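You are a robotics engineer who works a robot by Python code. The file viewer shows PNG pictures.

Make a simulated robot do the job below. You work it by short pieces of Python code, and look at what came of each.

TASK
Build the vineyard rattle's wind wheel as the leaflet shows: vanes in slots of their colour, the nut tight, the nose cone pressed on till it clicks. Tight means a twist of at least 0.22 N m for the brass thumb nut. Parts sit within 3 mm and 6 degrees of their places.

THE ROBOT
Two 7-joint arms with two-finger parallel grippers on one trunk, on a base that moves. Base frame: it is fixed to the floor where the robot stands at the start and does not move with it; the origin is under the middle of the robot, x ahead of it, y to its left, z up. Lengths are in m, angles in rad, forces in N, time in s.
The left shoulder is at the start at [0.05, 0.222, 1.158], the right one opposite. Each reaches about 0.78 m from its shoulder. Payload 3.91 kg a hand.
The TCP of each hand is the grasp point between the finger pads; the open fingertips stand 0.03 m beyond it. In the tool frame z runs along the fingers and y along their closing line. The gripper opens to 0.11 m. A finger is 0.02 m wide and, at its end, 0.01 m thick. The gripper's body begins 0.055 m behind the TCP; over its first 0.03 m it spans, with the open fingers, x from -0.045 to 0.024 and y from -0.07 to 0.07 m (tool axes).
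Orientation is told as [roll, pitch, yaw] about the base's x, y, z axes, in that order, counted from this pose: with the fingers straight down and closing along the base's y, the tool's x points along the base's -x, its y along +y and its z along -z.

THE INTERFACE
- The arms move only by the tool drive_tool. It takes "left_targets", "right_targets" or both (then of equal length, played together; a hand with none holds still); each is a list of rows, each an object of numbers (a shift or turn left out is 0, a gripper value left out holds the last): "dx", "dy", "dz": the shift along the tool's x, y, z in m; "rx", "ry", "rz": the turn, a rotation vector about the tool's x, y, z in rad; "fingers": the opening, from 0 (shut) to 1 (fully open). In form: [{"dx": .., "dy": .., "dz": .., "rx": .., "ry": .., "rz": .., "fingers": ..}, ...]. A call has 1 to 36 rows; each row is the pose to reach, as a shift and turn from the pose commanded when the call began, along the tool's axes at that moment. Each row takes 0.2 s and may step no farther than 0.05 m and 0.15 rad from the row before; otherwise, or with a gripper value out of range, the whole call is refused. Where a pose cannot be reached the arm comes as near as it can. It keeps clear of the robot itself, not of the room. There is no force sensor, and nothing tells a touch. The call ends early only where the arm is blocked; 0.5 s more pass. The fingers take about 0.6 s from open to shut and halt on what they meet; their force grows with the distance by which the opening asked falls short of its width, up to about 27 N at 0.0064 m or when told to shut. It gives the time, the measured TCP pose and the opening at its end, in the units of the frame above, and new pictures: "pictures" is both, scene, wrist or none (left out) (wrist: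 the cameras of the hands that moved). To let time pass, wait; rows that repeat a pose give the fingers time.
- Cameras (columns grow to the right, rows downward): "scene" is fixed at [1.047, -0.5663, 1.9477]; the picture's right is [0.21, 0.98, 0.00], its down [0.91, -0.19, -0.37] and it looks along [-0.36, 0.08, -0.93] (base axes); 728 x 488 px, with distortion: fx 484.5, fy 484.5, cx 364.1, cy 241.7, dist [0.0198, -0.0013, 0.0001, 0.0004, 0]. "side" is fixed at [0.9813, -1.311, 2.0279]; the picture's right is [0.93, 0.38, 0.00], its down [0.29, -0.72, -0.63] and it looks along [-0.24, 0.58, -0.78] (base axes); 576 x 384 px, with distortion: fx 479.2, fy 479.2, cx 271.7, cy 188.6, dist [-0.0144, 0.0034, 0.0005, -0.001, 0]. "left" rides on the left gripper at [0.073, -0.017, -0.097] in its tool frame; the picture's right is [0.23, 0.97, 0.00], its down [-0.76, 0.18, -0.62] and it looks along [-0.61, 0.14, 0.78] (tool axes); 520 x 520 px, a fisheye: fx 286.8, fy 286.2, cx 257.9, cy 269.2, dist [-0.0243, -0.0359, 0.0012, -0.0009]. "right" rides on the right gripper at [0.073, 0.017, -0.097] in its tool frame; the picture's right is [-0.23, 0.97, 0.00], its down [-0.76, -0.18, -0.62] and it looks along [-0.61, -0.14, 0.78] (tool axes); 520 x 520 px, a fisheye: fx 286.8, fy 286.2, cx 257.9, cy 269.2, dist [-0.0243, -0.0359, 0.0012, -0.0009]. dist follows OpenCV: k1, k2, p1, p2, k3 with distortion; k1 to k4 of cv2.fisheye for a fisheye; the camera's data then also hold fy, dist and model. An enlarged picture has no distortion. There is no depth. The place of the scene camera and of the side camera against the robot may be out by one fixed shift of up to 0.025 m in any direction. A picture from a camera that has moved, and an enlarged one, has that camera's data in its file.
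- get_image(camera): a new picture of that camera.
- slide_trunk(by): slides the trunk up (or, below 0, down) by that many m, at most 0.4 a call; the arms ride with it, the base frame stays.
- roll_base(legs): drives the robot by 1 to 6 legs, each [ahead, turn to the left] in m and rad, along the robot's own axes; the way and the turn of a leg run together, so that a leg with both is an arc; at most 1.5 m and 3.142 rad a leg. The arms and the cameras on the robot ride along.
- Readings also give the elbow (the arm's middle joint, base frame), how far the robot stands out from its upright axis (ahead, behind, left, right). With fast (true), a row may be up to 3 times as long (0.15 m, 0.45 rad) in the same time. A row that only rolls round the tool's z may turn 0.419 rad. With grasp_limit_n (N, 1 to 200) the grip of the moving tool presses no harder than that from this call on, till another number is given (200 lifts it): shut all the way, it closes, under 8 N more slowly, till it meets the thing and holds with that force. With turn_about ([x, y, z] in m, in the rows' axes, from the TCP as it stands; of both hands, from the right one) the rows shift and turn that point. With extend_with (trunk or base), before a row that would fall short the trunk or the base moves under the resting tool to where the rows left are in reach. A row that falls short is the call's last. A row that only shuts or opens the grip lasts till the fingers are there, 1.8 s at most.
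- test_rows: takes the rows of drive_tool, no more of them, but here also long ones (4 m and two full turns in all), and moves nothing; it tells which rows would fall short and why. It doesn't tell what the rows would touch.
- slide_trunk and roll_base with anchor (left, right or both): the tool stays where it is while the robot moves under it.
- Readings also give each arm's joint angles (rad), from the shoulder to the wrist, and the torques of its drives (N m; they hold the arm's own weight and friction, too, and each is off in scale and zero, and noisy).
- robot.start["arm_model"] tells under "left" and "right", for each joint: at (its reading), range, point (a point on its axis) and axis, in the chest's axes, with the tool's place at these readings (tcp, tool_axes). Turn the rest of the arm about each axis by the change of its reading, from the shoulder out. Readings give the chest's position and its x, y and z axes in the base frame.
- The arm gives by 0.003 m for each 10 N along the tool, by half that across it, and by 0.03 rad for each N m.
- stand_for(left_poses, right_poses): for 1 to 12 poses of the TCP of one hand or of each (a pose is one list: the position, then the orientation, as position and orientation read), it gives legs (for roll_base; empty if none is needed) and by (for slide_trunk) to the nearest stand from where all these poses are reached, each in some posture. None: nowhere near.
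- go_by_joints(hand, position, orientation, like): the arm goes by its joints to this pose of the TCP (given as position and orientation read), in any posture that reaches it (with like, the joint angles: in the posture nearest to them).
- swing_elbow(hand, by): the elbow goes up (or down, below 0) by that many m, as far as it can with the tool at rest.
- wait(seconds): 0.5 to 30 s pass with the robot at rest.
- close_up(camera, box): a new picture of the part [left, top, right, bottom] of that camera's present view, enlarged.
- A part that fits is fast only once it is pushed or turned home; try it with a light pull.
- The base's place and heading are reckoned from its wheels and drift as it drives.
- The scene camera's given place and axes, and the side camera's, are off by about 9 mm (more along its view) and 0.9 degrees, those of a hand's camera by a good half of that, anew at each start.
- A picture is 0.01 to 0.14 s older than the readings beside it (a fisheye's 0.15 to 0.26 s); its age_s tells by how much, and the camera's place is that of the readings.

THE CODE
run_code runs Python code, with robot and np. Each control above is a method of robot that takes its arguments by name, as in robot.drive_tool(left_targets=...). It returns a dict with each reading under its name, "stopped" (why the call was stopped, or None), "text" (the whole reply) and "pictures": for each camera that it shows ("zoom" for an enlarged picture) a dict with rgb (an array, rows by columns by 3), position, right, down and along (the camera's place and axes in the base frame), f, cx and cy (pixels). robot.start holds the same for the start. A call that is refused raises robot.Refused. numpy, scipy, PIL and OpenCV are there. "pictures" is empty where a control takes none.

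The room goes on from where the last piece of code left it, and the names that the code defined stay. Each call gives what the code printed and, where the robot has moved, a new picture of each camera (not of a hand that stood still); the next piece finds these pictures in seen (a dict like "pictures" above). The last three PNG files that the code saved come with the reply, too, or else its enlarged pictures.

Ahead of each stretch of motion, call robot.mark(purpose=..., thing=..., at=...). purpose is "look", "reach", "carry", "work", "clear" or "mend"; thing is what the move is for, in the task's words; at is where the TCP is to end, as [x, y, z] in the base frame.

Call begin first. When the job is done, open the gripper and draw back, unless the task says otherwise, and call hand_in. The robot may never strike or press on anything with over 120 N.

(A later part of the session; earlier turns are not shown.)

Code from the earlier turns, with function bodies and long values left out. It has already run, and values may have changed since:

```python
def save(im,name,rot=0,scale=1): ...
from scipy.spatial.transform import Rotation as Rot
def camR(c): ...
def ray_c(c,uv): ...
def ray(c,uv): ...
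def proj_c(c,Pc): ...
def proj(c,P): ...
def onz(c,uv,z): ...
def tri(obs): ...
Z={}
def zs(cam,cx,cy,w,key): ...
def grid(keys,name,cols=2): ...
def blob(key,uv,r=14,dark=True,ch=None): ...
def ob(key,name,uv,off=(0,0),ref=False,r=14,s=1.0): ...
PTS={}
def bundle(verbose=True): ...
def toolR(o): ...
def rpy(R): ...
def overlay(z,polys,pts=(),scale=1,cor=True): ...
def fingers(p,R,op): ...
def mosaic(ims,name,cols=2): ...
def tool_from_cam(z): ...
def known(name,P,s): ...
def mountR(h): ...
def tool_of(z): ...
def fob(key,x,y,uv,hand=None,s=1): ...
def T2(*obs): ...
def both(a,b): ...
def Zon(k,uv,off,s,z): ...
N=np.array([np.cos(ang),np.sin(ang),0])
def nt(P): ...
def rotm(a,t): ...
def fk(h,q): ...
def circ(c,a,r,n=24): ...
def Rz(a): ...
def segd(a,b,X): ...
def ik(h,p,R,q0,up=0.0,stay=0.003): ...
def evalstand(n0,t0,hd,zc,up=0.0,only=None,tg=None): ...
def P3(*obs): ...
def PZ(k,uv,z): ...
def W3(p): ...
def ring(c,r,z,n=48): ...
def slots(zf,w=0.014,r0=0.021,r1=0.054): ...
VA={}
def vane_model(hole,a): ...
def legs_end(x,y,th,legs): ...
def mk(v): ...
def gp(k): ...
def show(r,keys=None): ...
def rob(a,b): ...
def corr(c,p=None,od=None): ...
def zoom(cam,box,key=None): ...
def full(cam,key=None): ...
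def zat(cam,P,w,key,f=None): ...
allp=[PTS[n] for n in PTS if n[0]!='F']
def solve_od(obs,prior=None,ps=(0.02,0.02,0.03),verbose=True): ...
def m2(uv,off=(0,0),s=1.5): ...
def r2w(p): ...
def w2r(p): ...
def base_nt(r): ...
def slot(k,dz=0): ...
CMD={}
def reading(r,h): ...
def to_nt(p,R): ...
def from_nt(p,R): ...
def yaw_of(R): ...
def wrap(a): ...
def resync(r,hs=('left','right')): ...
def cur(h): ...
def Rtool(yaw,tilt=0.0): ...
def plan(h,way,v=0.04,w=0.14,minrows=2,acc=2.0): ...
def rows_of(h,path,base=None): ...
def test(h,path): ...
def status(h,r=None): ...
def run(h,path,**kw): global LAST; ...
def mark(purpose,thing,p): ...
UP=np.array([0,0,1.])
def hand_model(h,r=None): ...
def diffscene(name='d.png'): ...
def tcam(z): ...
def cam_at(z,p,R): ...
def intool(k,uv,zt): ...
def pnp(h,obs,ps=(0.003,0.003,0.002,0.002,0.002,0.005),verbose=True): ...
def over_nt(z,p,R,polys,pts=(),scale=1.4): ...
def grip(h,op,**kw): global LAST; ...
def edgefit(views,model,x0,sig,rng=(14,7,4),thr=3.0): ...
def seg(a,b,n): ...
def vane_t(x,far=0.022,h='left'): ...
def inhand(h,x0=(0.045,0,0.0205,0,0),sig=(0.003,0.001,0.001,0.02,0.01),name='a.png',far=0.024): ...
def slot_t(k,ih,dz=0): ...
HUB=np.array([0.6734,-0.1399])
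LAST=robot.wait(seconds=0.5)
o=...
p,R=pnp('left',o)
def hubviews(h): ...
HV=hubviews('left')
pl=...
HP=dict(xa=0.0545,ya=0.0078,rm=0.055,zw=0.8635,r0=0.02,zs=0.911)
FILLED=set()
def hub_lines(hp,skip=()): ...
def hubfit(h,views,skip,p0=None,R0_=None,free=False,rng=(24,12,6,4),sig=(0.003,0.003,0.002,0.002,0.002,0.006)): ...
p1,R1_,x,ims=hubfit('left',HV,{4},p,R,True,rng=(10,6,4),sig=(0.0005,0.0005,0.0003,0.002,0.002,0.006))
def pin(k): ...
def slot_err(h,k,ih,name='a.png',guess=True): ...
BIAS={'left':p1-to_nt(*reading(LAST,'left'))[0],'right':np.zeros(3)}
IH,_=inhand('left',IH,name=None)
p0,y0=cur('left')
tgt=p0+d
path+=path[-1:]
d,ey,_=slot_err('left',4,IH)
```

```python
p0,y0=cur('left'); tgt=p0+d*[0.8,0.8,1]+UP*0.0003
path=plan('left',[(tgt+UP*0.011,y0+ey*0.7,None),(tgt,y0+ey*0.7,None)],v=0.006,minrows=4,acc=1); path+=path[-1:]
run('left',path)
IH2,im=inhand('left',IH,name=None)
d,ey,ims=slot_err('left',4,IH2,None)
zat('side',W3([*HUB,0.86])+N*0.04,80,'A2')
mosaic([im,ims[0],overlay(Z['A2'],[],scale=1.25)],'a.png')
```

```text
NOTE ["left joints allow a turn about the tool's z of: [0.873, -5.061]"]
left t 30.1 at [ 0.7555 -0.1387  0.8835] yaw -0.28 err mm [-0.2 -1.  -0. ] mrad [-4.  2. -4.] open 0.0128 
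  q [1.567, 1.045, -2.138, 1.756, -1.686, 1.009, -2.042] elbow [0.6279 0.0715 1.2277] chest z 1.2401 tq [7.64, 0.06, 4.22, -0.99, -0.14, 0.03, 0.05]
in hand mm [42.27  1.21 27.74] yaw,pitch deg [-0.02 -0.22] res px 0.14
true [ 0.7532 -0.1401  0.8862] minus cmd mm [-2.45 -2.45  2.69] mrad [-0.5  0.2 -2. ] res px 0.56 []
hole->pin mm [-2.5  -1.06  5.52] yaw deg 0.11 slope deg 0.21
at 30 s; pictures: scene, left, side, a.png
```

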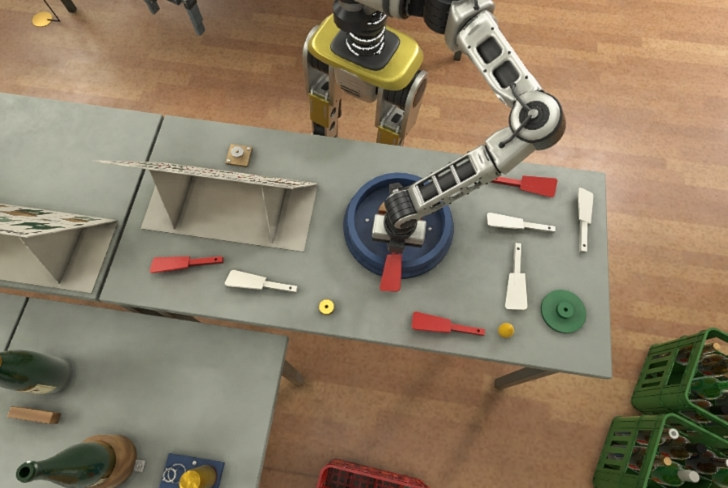

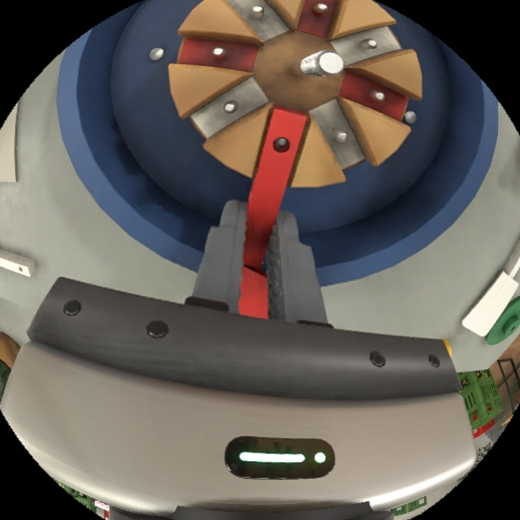

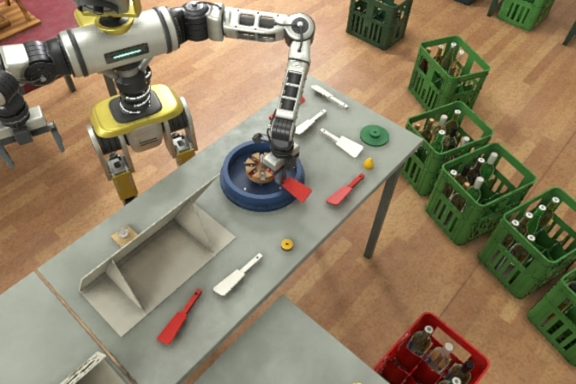

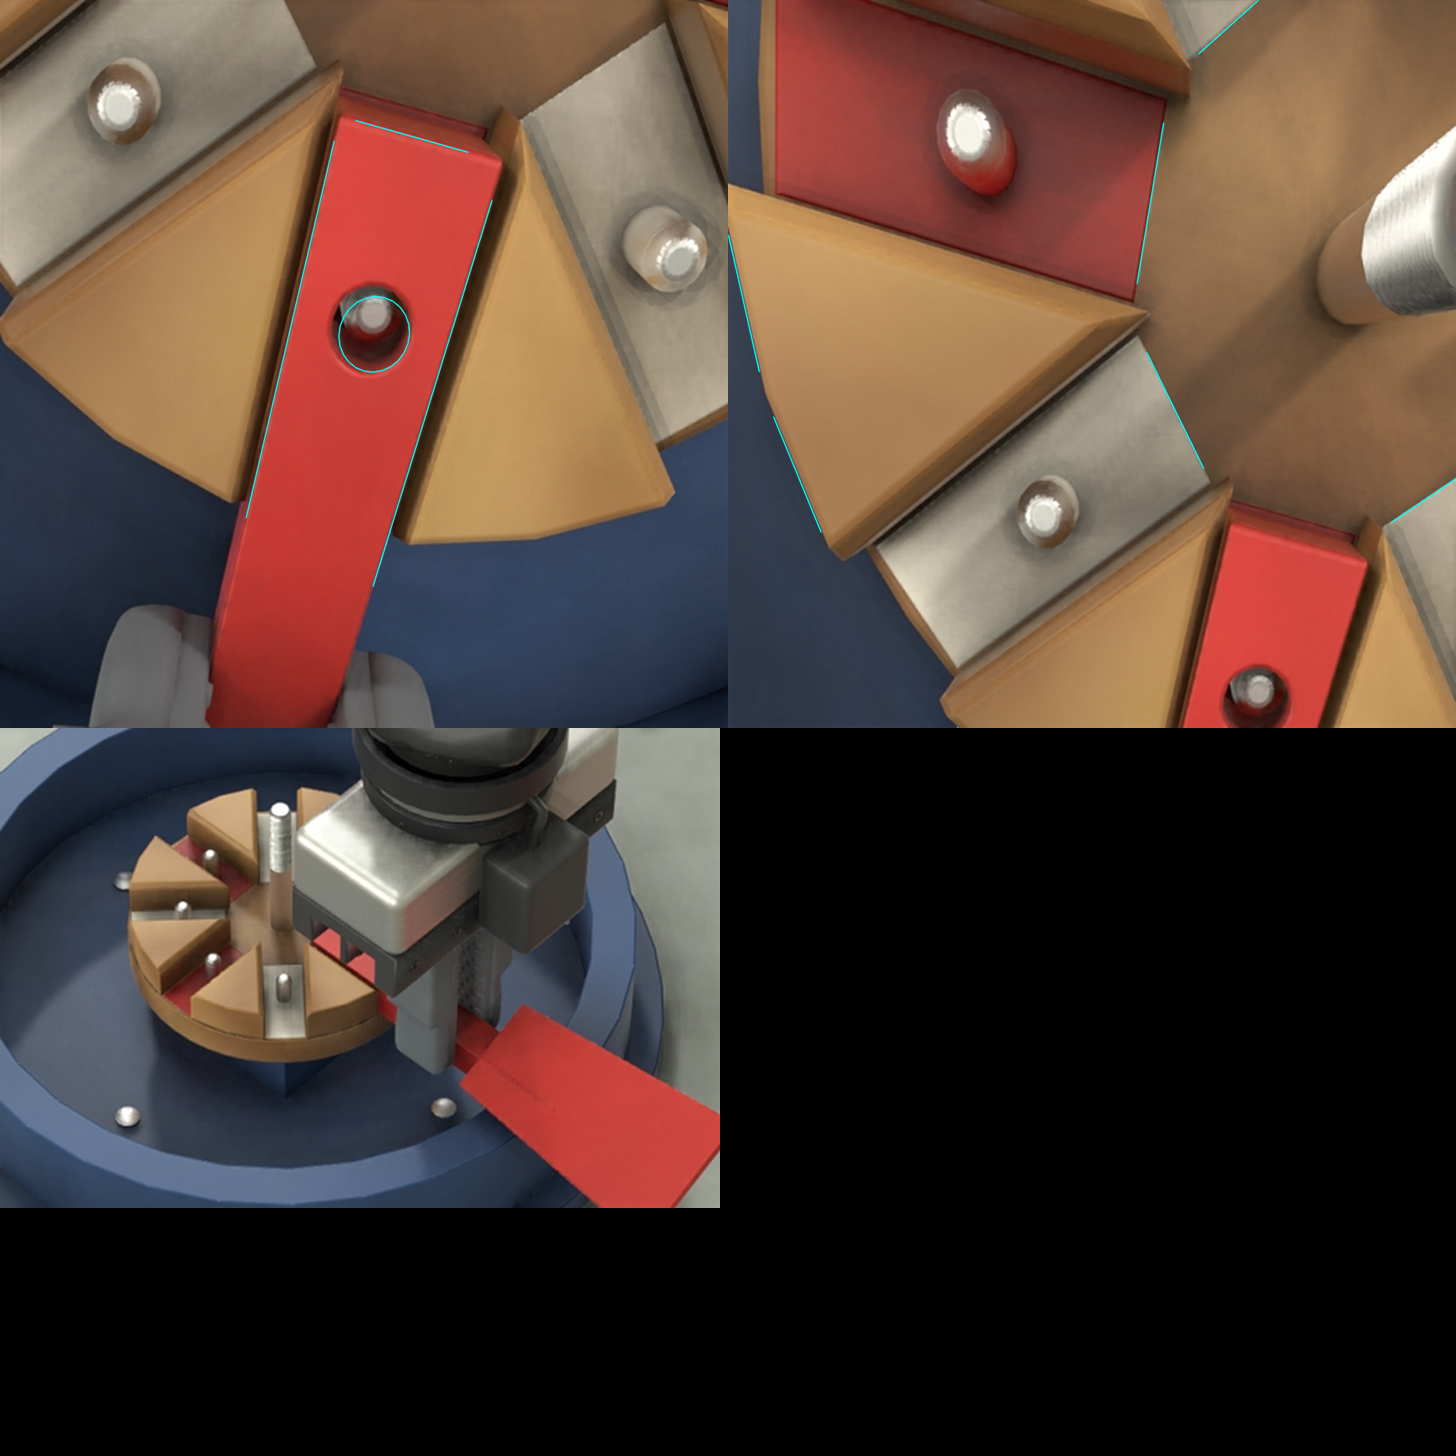

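```python
FILLED.add(4)
def release(h,thing,op=0.036):
    p0,_=cur(h); mark('clear',thing,p0+UP*0.06); grip(h,op)
release('left','red vane')
p0,y0=cur('left'); g=gp('R2'); yaw=np.degrees(VA['R2'][1])
path=plan('left',[(p0+UP*0.045,y0+1,None),((0.70,-0.06,0.965),None,None),(g+[0.015,-0.02,0.085],yaw-6,None),(g+UP*0.03,yaw,None)])
test('left',path)
mark('reach','red vane',g); run('left',path); LAST=robot.wait(seconds=0.5)
def seat_model(k,dz=0):
    return vane_model(pin(k)+UP*dz,np.pi+k*np.pi/4)
def check_seat(ks,name='b.png'):
    a=zoom('scene',[345,180,455,253],'C1'); b=zoom('side',[218,138,308,198],'C2')
    M=sum([seat_model(k) for k in ks],[])
    mosaic([overlay(a,M,scale=1.2),overlay(b,M,scale=1.5)],name)
check_seat([4])
def vane_on_table(h,k,name='a.png'):
    p,R=to_nt(*reading(LAST,h)); hh,a=VA[k]; x0=np.r_[R.T@(hh-p),0,0]
    d=R.T@np.array([-np.cos(a),-np.sin(a),0]); x0[3]=np.arctan2(d[1],d[0]); x0[4]=-np.arcsin(d[2])
    f=full(h); uv=proj(tcam(f),x0[:3]+[-0.015,0,0])[0]; z=tcam(zs(h,uv[0],uv[1],120,'inh'))
    x,e=edgefit([z],lambda x:vane_t(x,0.05,h),x0,(0.004,0.004,0.0012,0.02,0.004),rng=(36,16,8,4))
    print('vane in tool mm',np.round(x[:3]*1000,2),'expected',np.round(x0[:3]*1000,2),'yaw %.2f'%np.degrees(x[3]),'res',round(e,2))
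    save(overlay(z,vane_t(x,0.05,h),scale=1.4,cor=False),name); return x
xv=vane_on_table('left','R2')
```

```text
left opening 0.0357 t 30.7 
15 rows; every row is in reach
NOTE ["left joints allow a turn about the tool's z of: [2.967, -4.538]"]
left t 34.2 at [0.5027 0.1434 0.8622] yaw 87.50 err mm [-3.3  1.1 -1.7] mrad [ 1. -2.  1.] open 0.0357 
  q [1.414, 2.281, -2.276, 2.084, -1.953, 0.813, -1.335] elbow [0.3024 0.1793 1.2568] chest z 1.2391 tq [-2.8, 1.42, 4.1, 0.86, 0.1, 0.11, 0.07]
vane in tool mm [42.22 -5.52 49.23] expected [46.05 -2.96 48.73] yaw 0.05 res 0.54
at 35 s; pictures: scene, left, side, b.png, a.png
```

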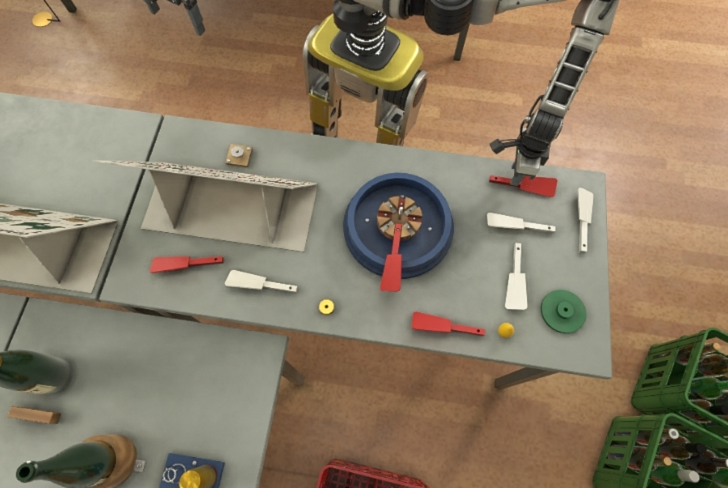

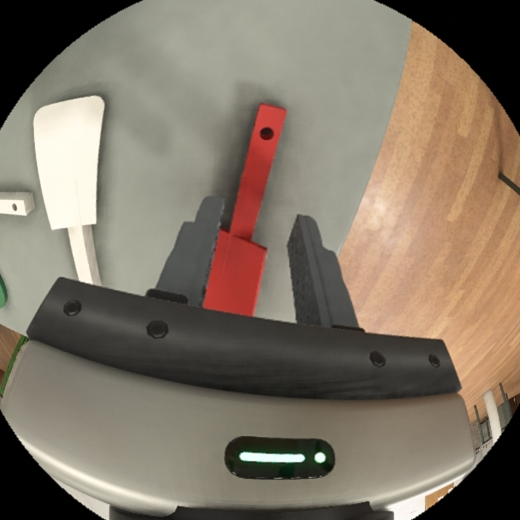

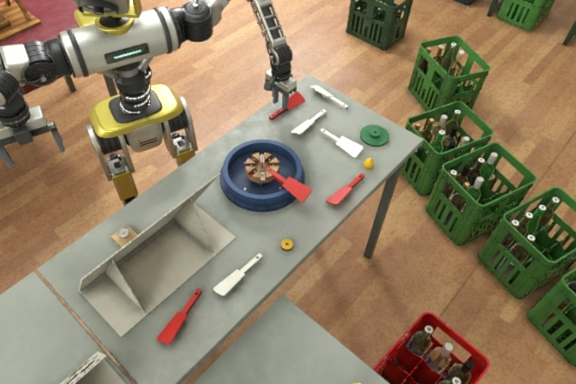

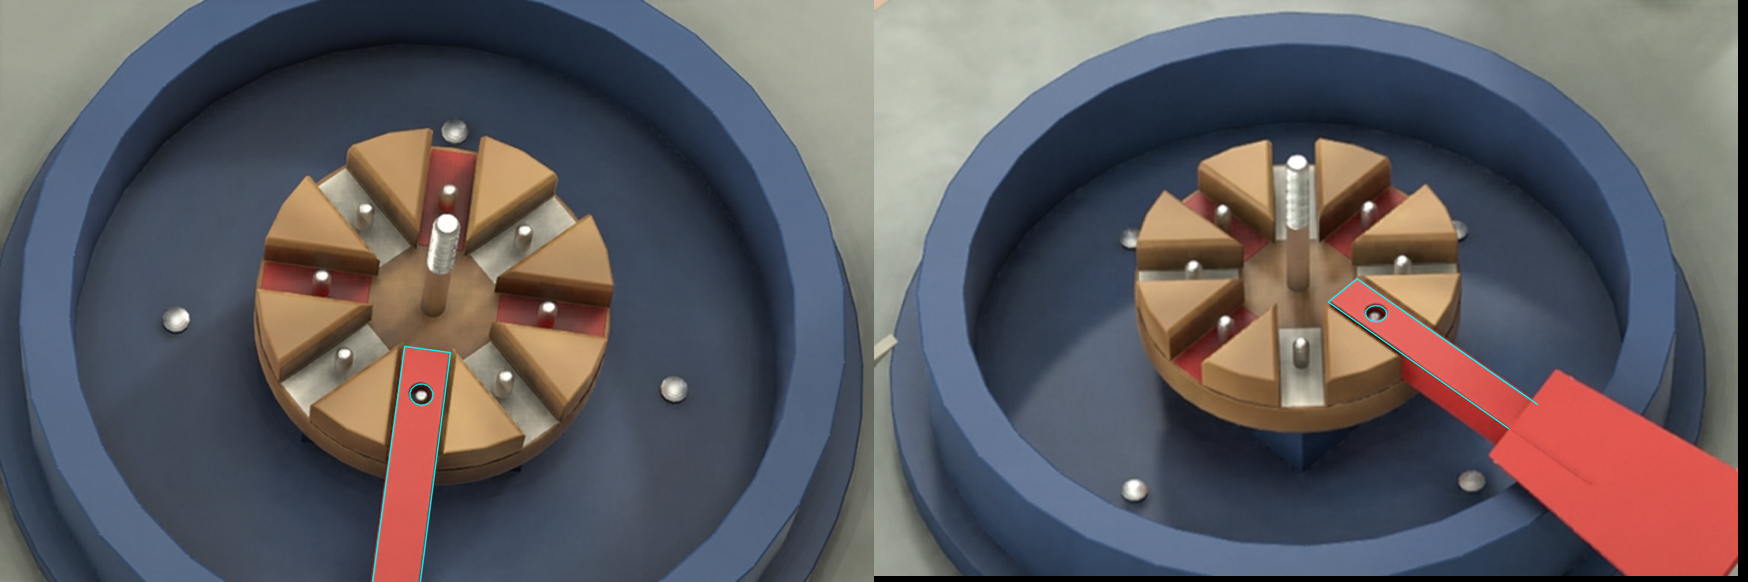

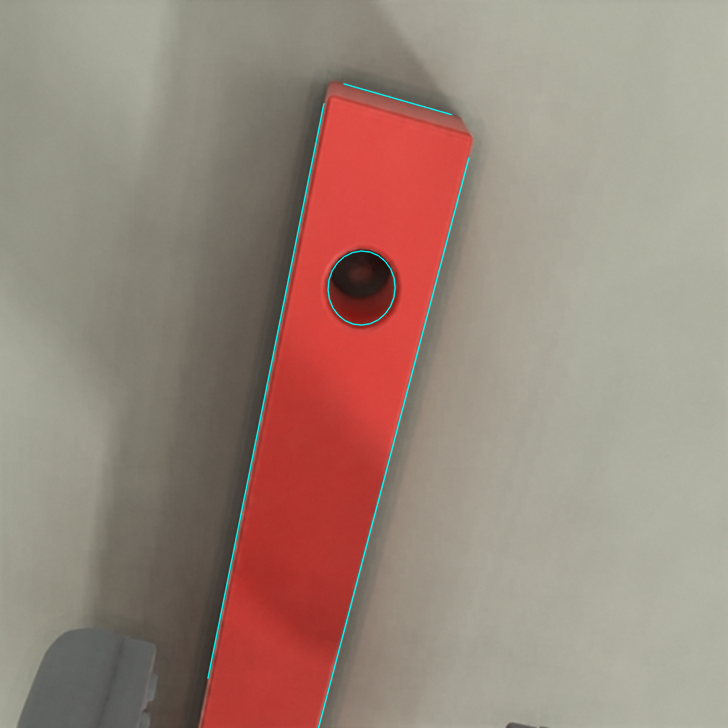

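```python
def pick_vane(h,xv,thing):
    p0,y0=cur(h); _,Rn=to_nt(*CMD[h]); dy=-np.degrees(xv[3])
    e=Rn@np.array([np.cos(xv[3]),np.sin(xv[3]),0])
    tgt=p0+Rn@xv[:3]-e*0.045+UP*0.0207
    path=plan(h,[(tgt+UP*0.013,y0+dy,None),(tgt,y0+dy,None)],v=0.015,minrows=3,acc=1.5)
    mark('reach',thing,tgt); run(h,path); r=grip(h,0.0)
    assert 0.011<r[h+'_opening']<0.0145
    ih,im=inhand(h,name='b.png'); assert abs(ih[1])<0.001 and 0.016<ih[2]<0.024
    return ih
def carry_vane(h,k,ih,via,yaw,thing,hover=0.019):
    p0,y0=cur(h); s=slot_t(k,ih)-BIAS[h]; a=np.pi+k*np.pi/4; e=np.array([np.cos(a),np.sin(a),0])
    path=plan(h,[(p0+UP*0.04,y0+0.02*(yaw-y0),None)]+via+[(s+UP*0.06+e*0.004,yaw-0.02*(yaw-y0),None),(s+UP*hover,yaw,None)])
    test(h,path); mark('carry',thing,s); run(h,path)
    global LAST
    LAST=robot.wait(seconds=0.5)
    return slot_err(h,k,ih)
print(BIAS)
IH=pick_vane('left',xv,'red vane')
d,ey,_=carry_vane('left',6,IH,[((0.58,0.06,0.935),None,None)],90,'red vane')
```

```text
{'left': array([-0.0023, -0.0014,  0.0027]), 'right': array([0., 0., 0.])}
NOTE ["left joints allow a turn about the tool's z of: [3.142, -4.538]"]
left t 35.8 at [0.5131 0.1454 0.8353] yaw 87.50 err mm [ 1.5  0.5 -0.1] mrad [ 2. -2.  2.] open 0.0357 
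  q [1.477, 2.189, -2.381, 1.995, -1.977, 0.754, -1.295] elbow [0.3255 0.1868 1.2411] chest z 1.2391 tq [-2.65, 1.44, 3.73, 0.44, -0.04, -0.09, 0.03]
left opening 0.0131 t 36.3 
in hand mm [44.95 -0.74 21.09] yaw,pitch deg [-0.62 -0.13] res px 0.53
12 rows; every row is in reach
NOTE ["left joints allow a turn about the tool's z of: [2.443, -3.491]"]
left t 39.1 at [ 0.6756 -0.0575  0.8995] yaw 89.74 err mm [-0.1  1.  -1.9] mrad [-4. -1. -5.] open 0.0131 
  q [1.354, 1.482, -1.899, 2.101, -1.885, 1.115, -0.52] elbow [0.5335 0.1543 1.2173] chest z 1.2363 tq [5.36, 2.37, 5.05, 1.06, -0.08, -0.04, 0.11]
true [ 0.6732 -0.0612  0.9008] minus cmd mm [-2.46 -2.62 -0.57] mrad [-3.  -2.2 -2.9] res px 0.5 []
hole->pin mm [ -0.52   1.31 -15.84] yaw deg -0.45 slope deg -0.04
at 40 s; pictures: scene, left, side, b.png, a.png
```

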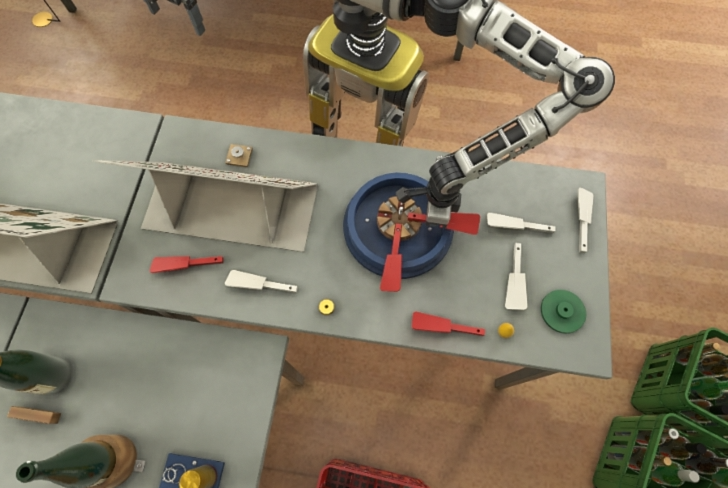

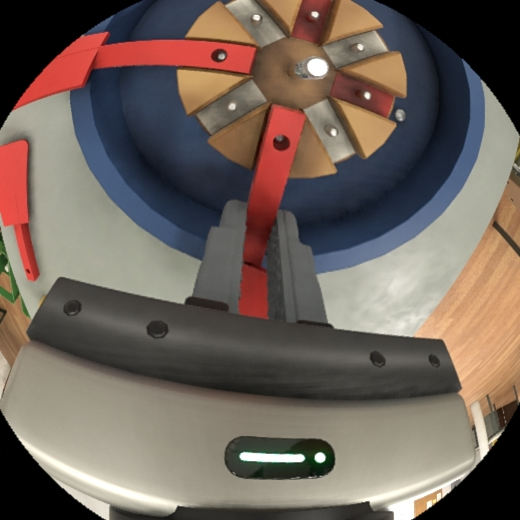

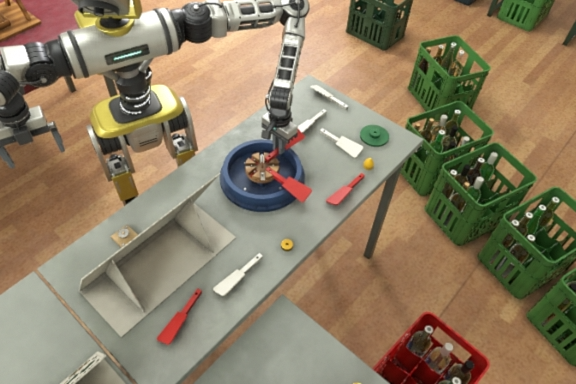

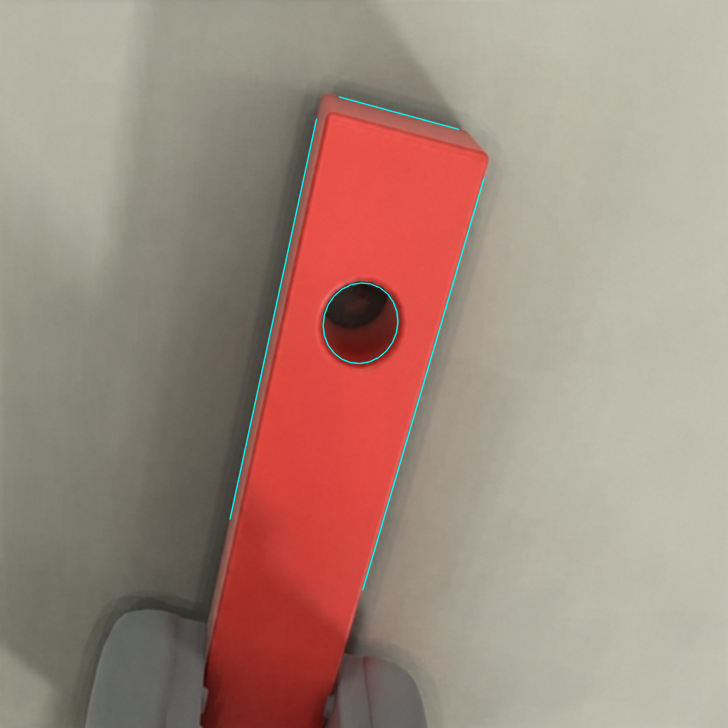

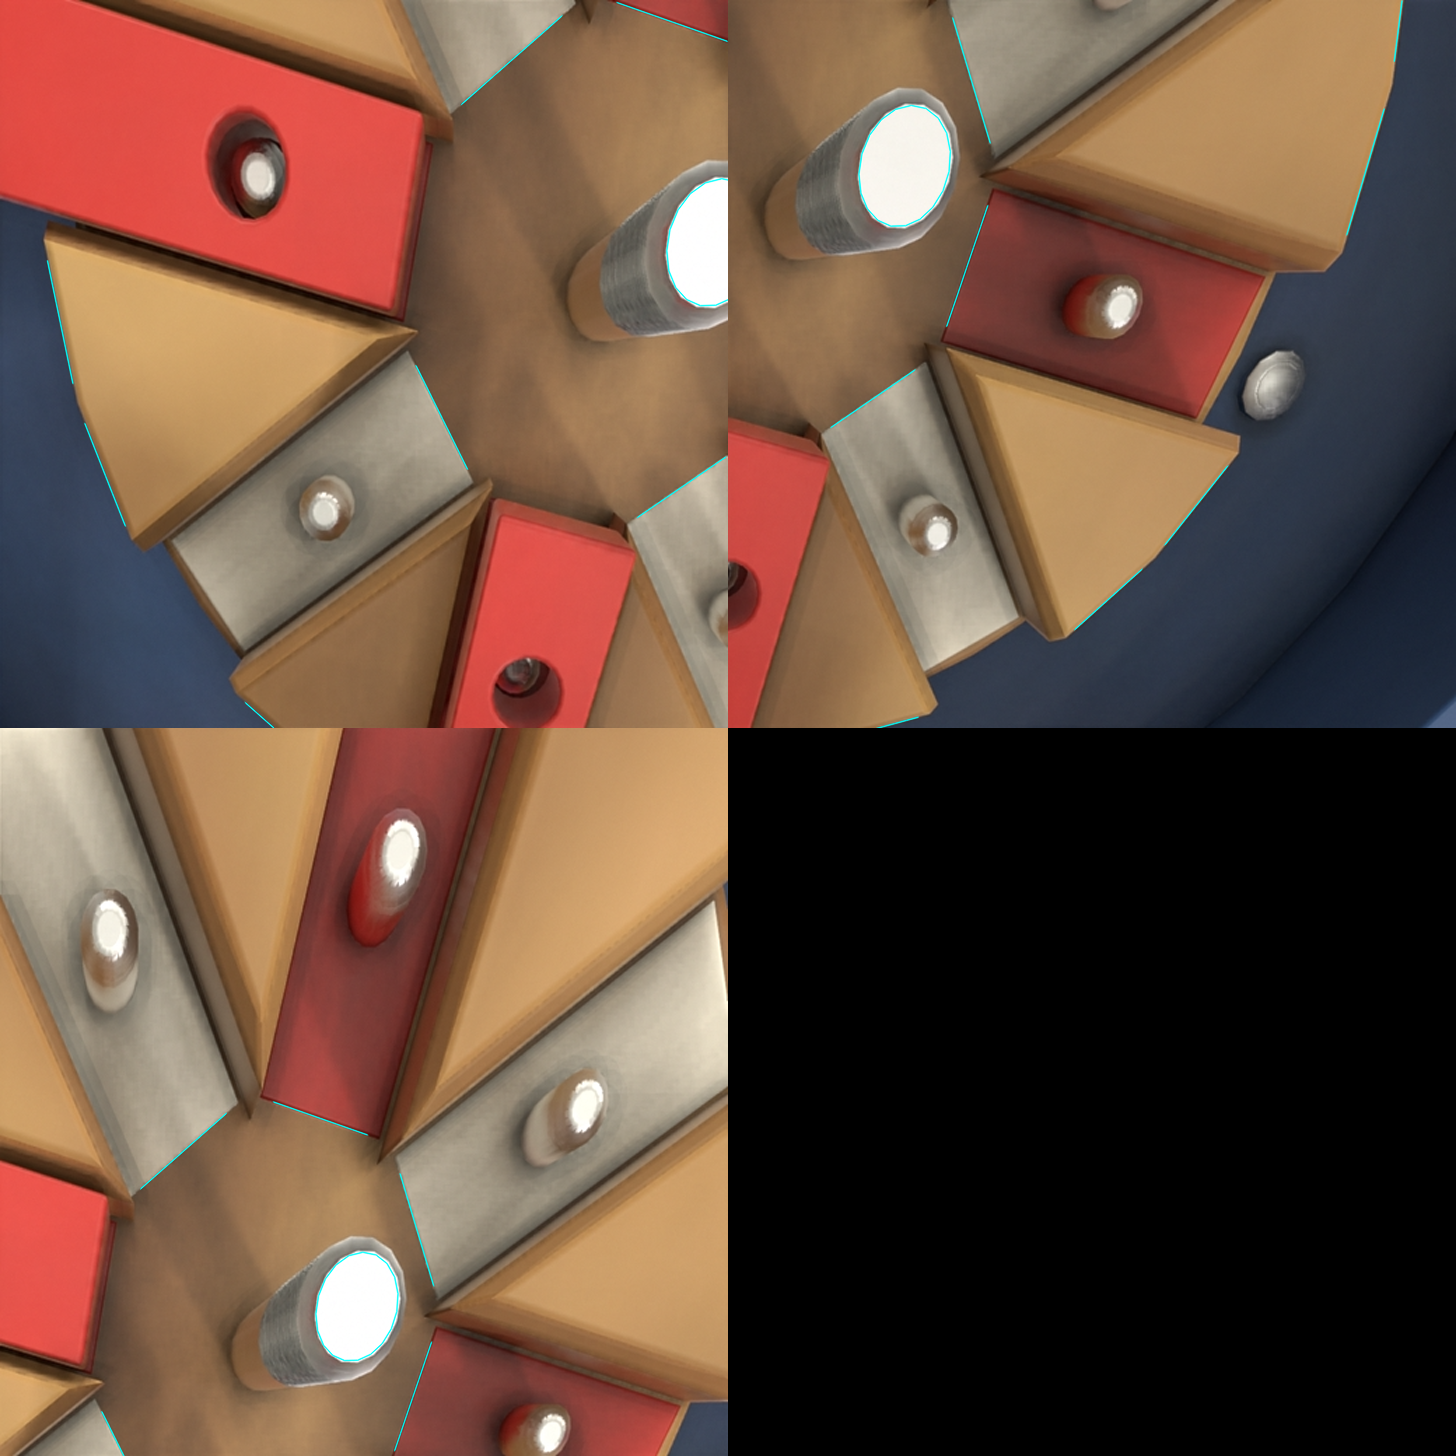

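```python
def inhand2(h,ih,name=None):
    f=full(h); uv=proj(tcam(f),np.array([ih[0]-0.008,0,ih[2]]))[0]; z=tcam(zs(h,uv[0],uv[1],130,'inh'))
    def model(x): L=vane_t(x,0.024,h); return [L[1],L[3],L[0][14:]]
    x,e=edgefit([z],model,ih,(0.001,0.001,0.0001,0.01,0.001),rng=(10,6,4))
    print('in hand mm',np.round(x[:3]*1000,2),'yaw,pitch deg',np.round(np.degrees(x[3:]),2),'res px',round(e,2))
    im=overlay(z,vane_t(x,0.024,h),scale=1.4,cor=False)
    if name: save(im,name)
    return x,im
def seat(h,k,ih,d,ey,thing):
    global LAST
    p0,y0=cur(h); tgt=p0+d+UP*0.0008
    path=plan(h,[(tgt+UP*0.0125,y0+ey,None),(tgt,y0+ey,None)],v=0.005,minrows=4,acc=1); path+=path[-1:]
    mark('carry',thing,tgt); run(h,path)
    _,im=inhand2(h,ih); d,ey,ims=slot_err(h,k,ih,None); mosaic([im,ims[0]],'a.png'); return d
IH,_=inhand2('left',IH,'b.png')
d,ey,_=slot_err('left',6,IH,None)
assert np.linalg.norm(d[:2])<0.003
d=seat('left',6,IH,d,ey,'red vane')
```

```text
in hand mm [44.91 -0.56 21.08] yaw,pitch deg [-0.43 -0.13] res px 0.51
true [ 0.6733 -0.0612  0.9008] minus cmd mm [-2.43 -2.62 -0.58] mrad [-3.  -2.3 -3.3] res px 0.5 []
hole->pin mm [ -0.35   1.27 -15.85] yaw deg -0.24 slope deg -0.04
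NOTE ["left joints allow a turn about the tool's z of: [2.443, -3.491]"]
left t 41.2 at [ 0.6742 -0.0566  0.8862] yaw 89.68 err mm [-1.3  0.6 -0.1] mrad [ 2. -1. -1.] open 0.0131 
  q [1.328, 1.459, -1.911, 2.075, -1.906, 1.084, -0.51] elbow [0.5366 0.1515 1.2174] chest z 1.2363 tq [4.52, 1.53, 4.39, 0.99, -0.05, -0.1, 0.11]
in hand mm [45.09 -0.5  21.08] yaw,pitch deg [-0.41 -0.13] res px 0.4
true [ 0.6734 -0.0602  0.8884] minus cmd mm [-2.17 -2.92  2.06] mrad [ 1.4 -1.4  4.2] res px 0.54 []
hole->pin mm [-0.57  0.15 -3.24] yaw deg -0.43 slope deg 0.20
at 41 s; pictures: scene, left, side, b.png, a.png
```

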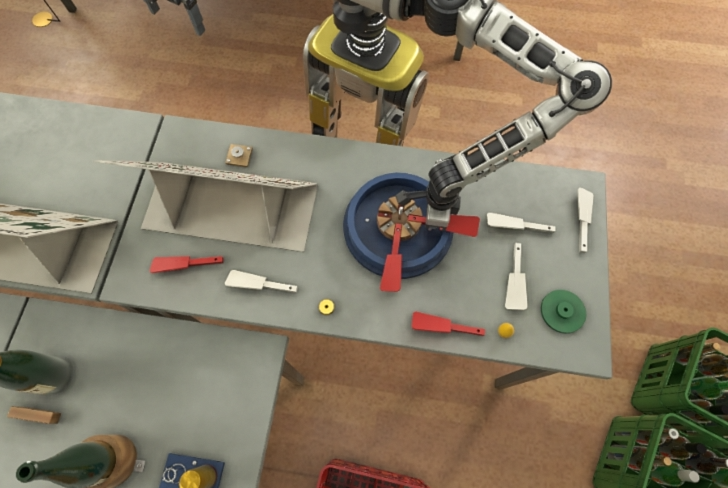

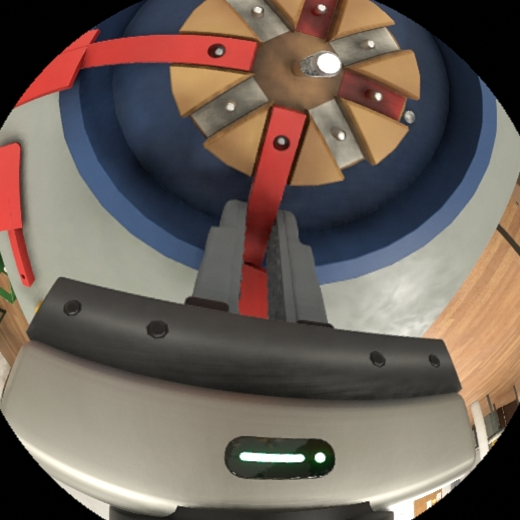

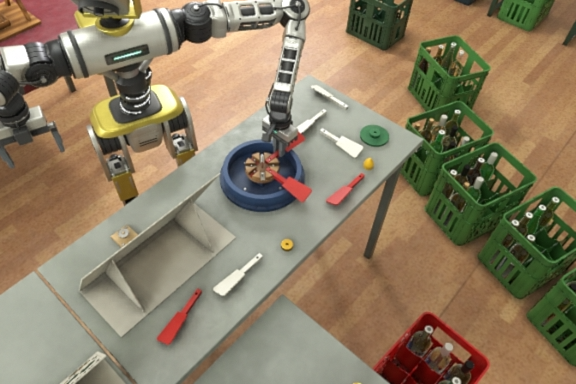

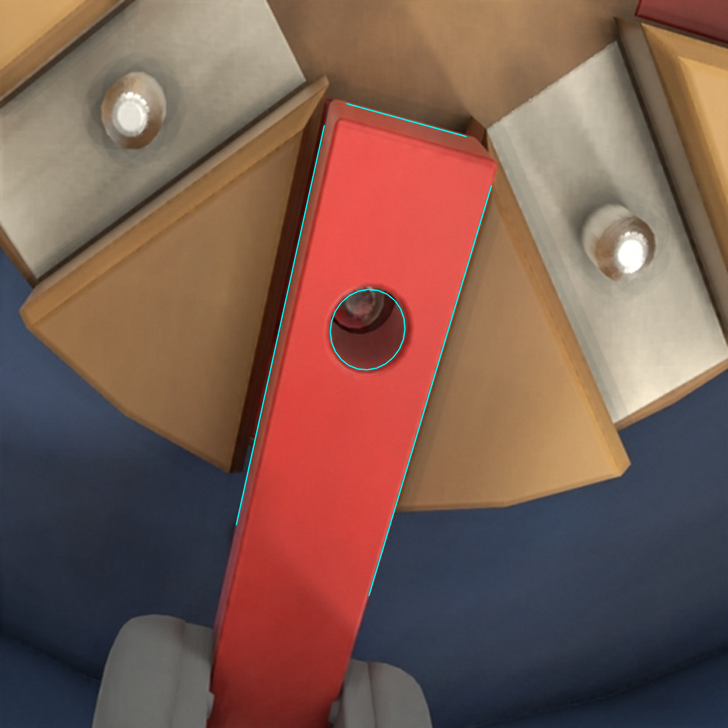

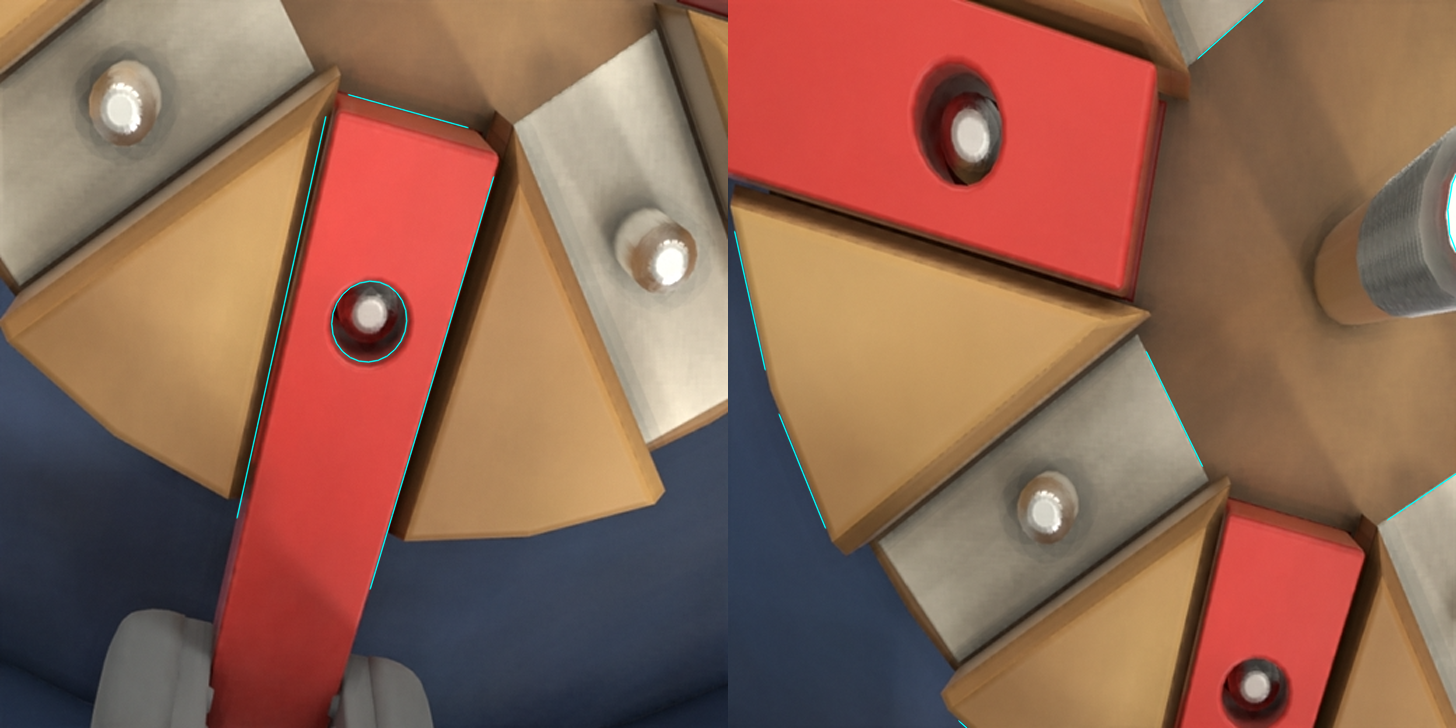

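```python
FILLED.add(6)
def reach_vane(h,k,via,yaw,thing,up=0.045,dy=1):
    global LAST
    p0,y0=cur(h); g=gp(k)-BIAS[h]*[1,1,0]
    path=plan(h,[(p0+UP*up,y0+dy*np.sign(yaw-y0),None)]+via+[(g+UP*0.075,yaw-4*np.sign(yaw-y0),None),(g+UP*0.03,yaw,None)])
    test(h,path); mark('reach',thing,g); run(h,path); LAST=robot.wait(seconds=0.5)
    return vane_on_table(h,k)
g=gp('R3'); print(robot.test_rows(left_targets=rows_of('left',plan('left',[(cur('left')[0]+UP*0.05,91,None),(g+UP*0.075,265,None),(g,269,None)])[::-1][::2][::-1]))['text'])
release('left','red vane')
xv=reach_vane('left','R3',[((0.78,-0.02,0.96),None,None)],269,'red vane')
check_seat([4,6])
```

```text
every row is in reach
left opening 0.0361 t 41.8 
26 rows; every row is in reach
NOTE ["left joints allow a turn about the tool's z of: [4.538, -1.396]"]
left t 47.5 at [0.9121 0.0338 0.8627] yaw 268.85 err mm [-0.1 -1.  -1.2] mrad [-5. -4. -3.] open 0.0361 
  q [1.234, 0.866, -1.751, 0.585, -1.312, 1.147, 1.59] elbow [0.6465 0.0265 1.1673] chest z 1.2378 tq [11.86, 3.75, 3.19, -1.53, -0.07, -0.06, 0.04]
vane in tool mm [42.9   1.67 49.75] expected [42.08 -0.99 49.48] yaw -0.19 res 0.26
at 48 s; pictures: scene, left, side, a.png, b.png
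```

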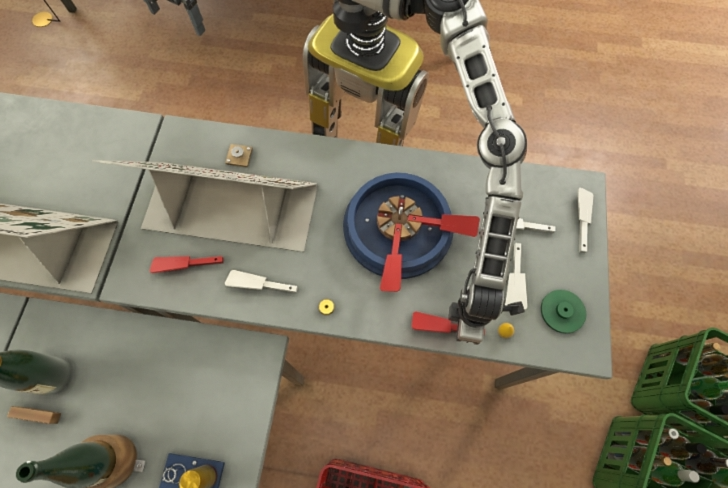

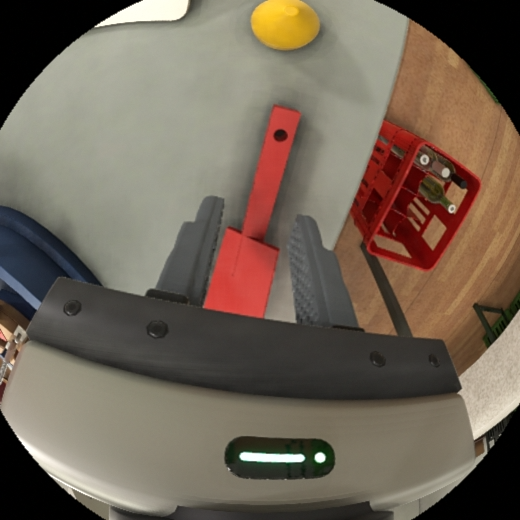

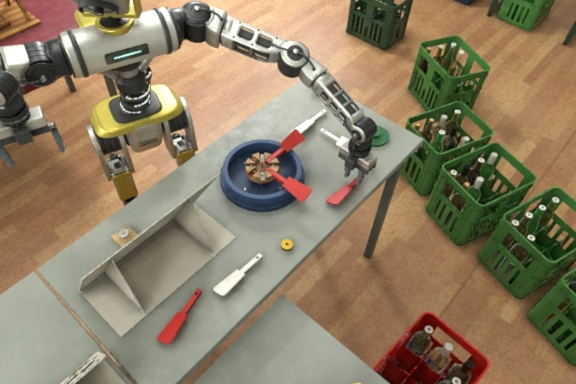

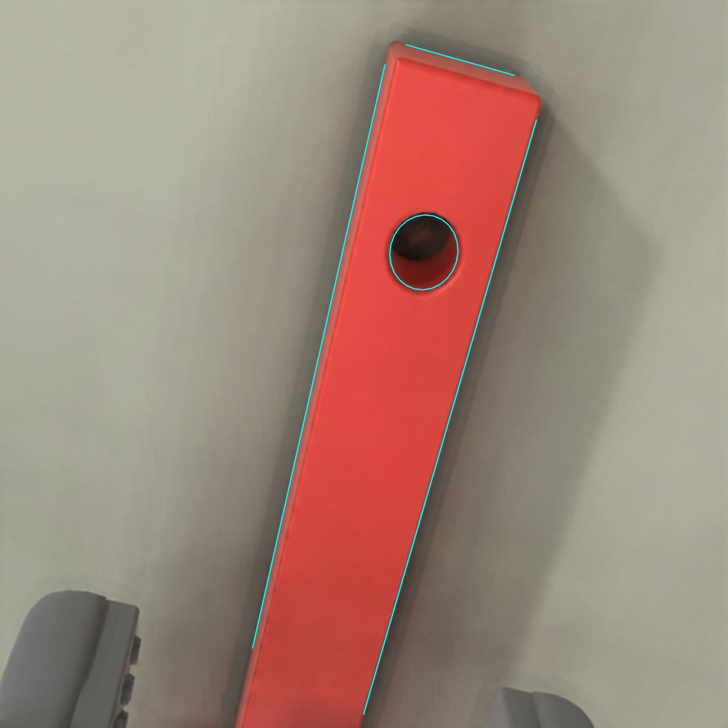

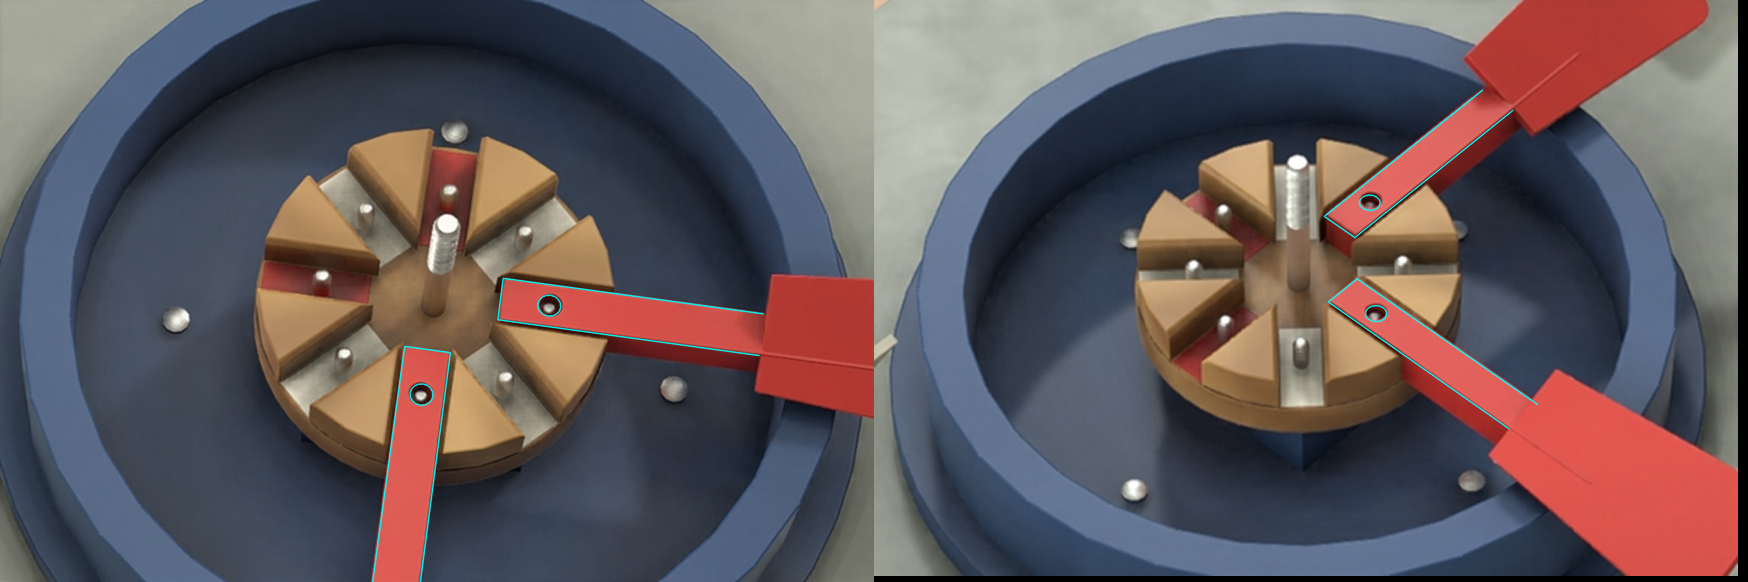

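```python
IH=pick_vane('left',xv,'red vane')
d,ey,_=carry_vane('left',0,IH,[((0.80,-0.02,0.955),None,None),((0.62,-0.125,0.968),None,None)],180,'red vane')
IH,_=inhand2('left',IH,'b.png')
d,ey,_=slot_err('left',0,IH)
```

```text
NOTE ["left joints allow a turn about the tool's z of: [4.363, -1.571]"]
left t 49.0 at [0.9139 0.0337 0.8333] yaw 269.20 err mm [-0.   1.1 -1.5] mrad [-5. -2.  0.] open 0.0361 
  q [1.147, 0.735, -1.71, 0.339, -1.257, 1.134, 1.471] elbow [ 0.651  -0.0084  1.1393] chest z 1.2378 tq [12.3, 4.1, 2.17, -2.01, -0.03, -0.05, 0.09]
left opening 0.0129 t 49.6 
in hand mm [43.87 -0.26 20.12] yaw,pitch deg [ 0.07 -0.25] res px 0.1
16 rows; every row is in reach
NOTE ["left joints allow a turn about the tool's z of: [4.538, -1.396]"]
left t 53.2 at [ 0.5956 -0.1365  0.9008] yaw 180.38 err mm [ 0.2 -0.1 -0.1] mrad [-5. -1.  7.] open 0.0129 
  q [1.344, 1.302, -1.998, 2.377, -2.11, 1.183, 1.559] elbow [0.5723 0.1291 1.2072] chest z 1.237 tq [5.29, 1.84, 3.98, 2.25, -0.04, -0.04, 0.13]
true [ 0.5943 -0.1391  0.9019] minus cmd mm [-1.05 -2.74  0.95] mrad [-4.9  0.1 10. ] res px 0.5 []
hole->pin mm [  0.22  -1.34 -17.76] yaw deg -0.50 slope deg 0.26
in hand mm [43.93 -0.23 20.1 ] yaw,pitch deg [ 0.12 -0.25] res px 0.51
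true [ 0.5943 -0.139   0.9019] minus cmd mm [-1.05 -2.68  0.93] mrad [-4.8 -0.1  9.2] res px 0.5 []
hole->pin mm [  0.15  -1.35 -17.78] yaw deg -0.40 slope deg 0.25
at 54 s; pictures: scene, left, side, b.png, a.png
```

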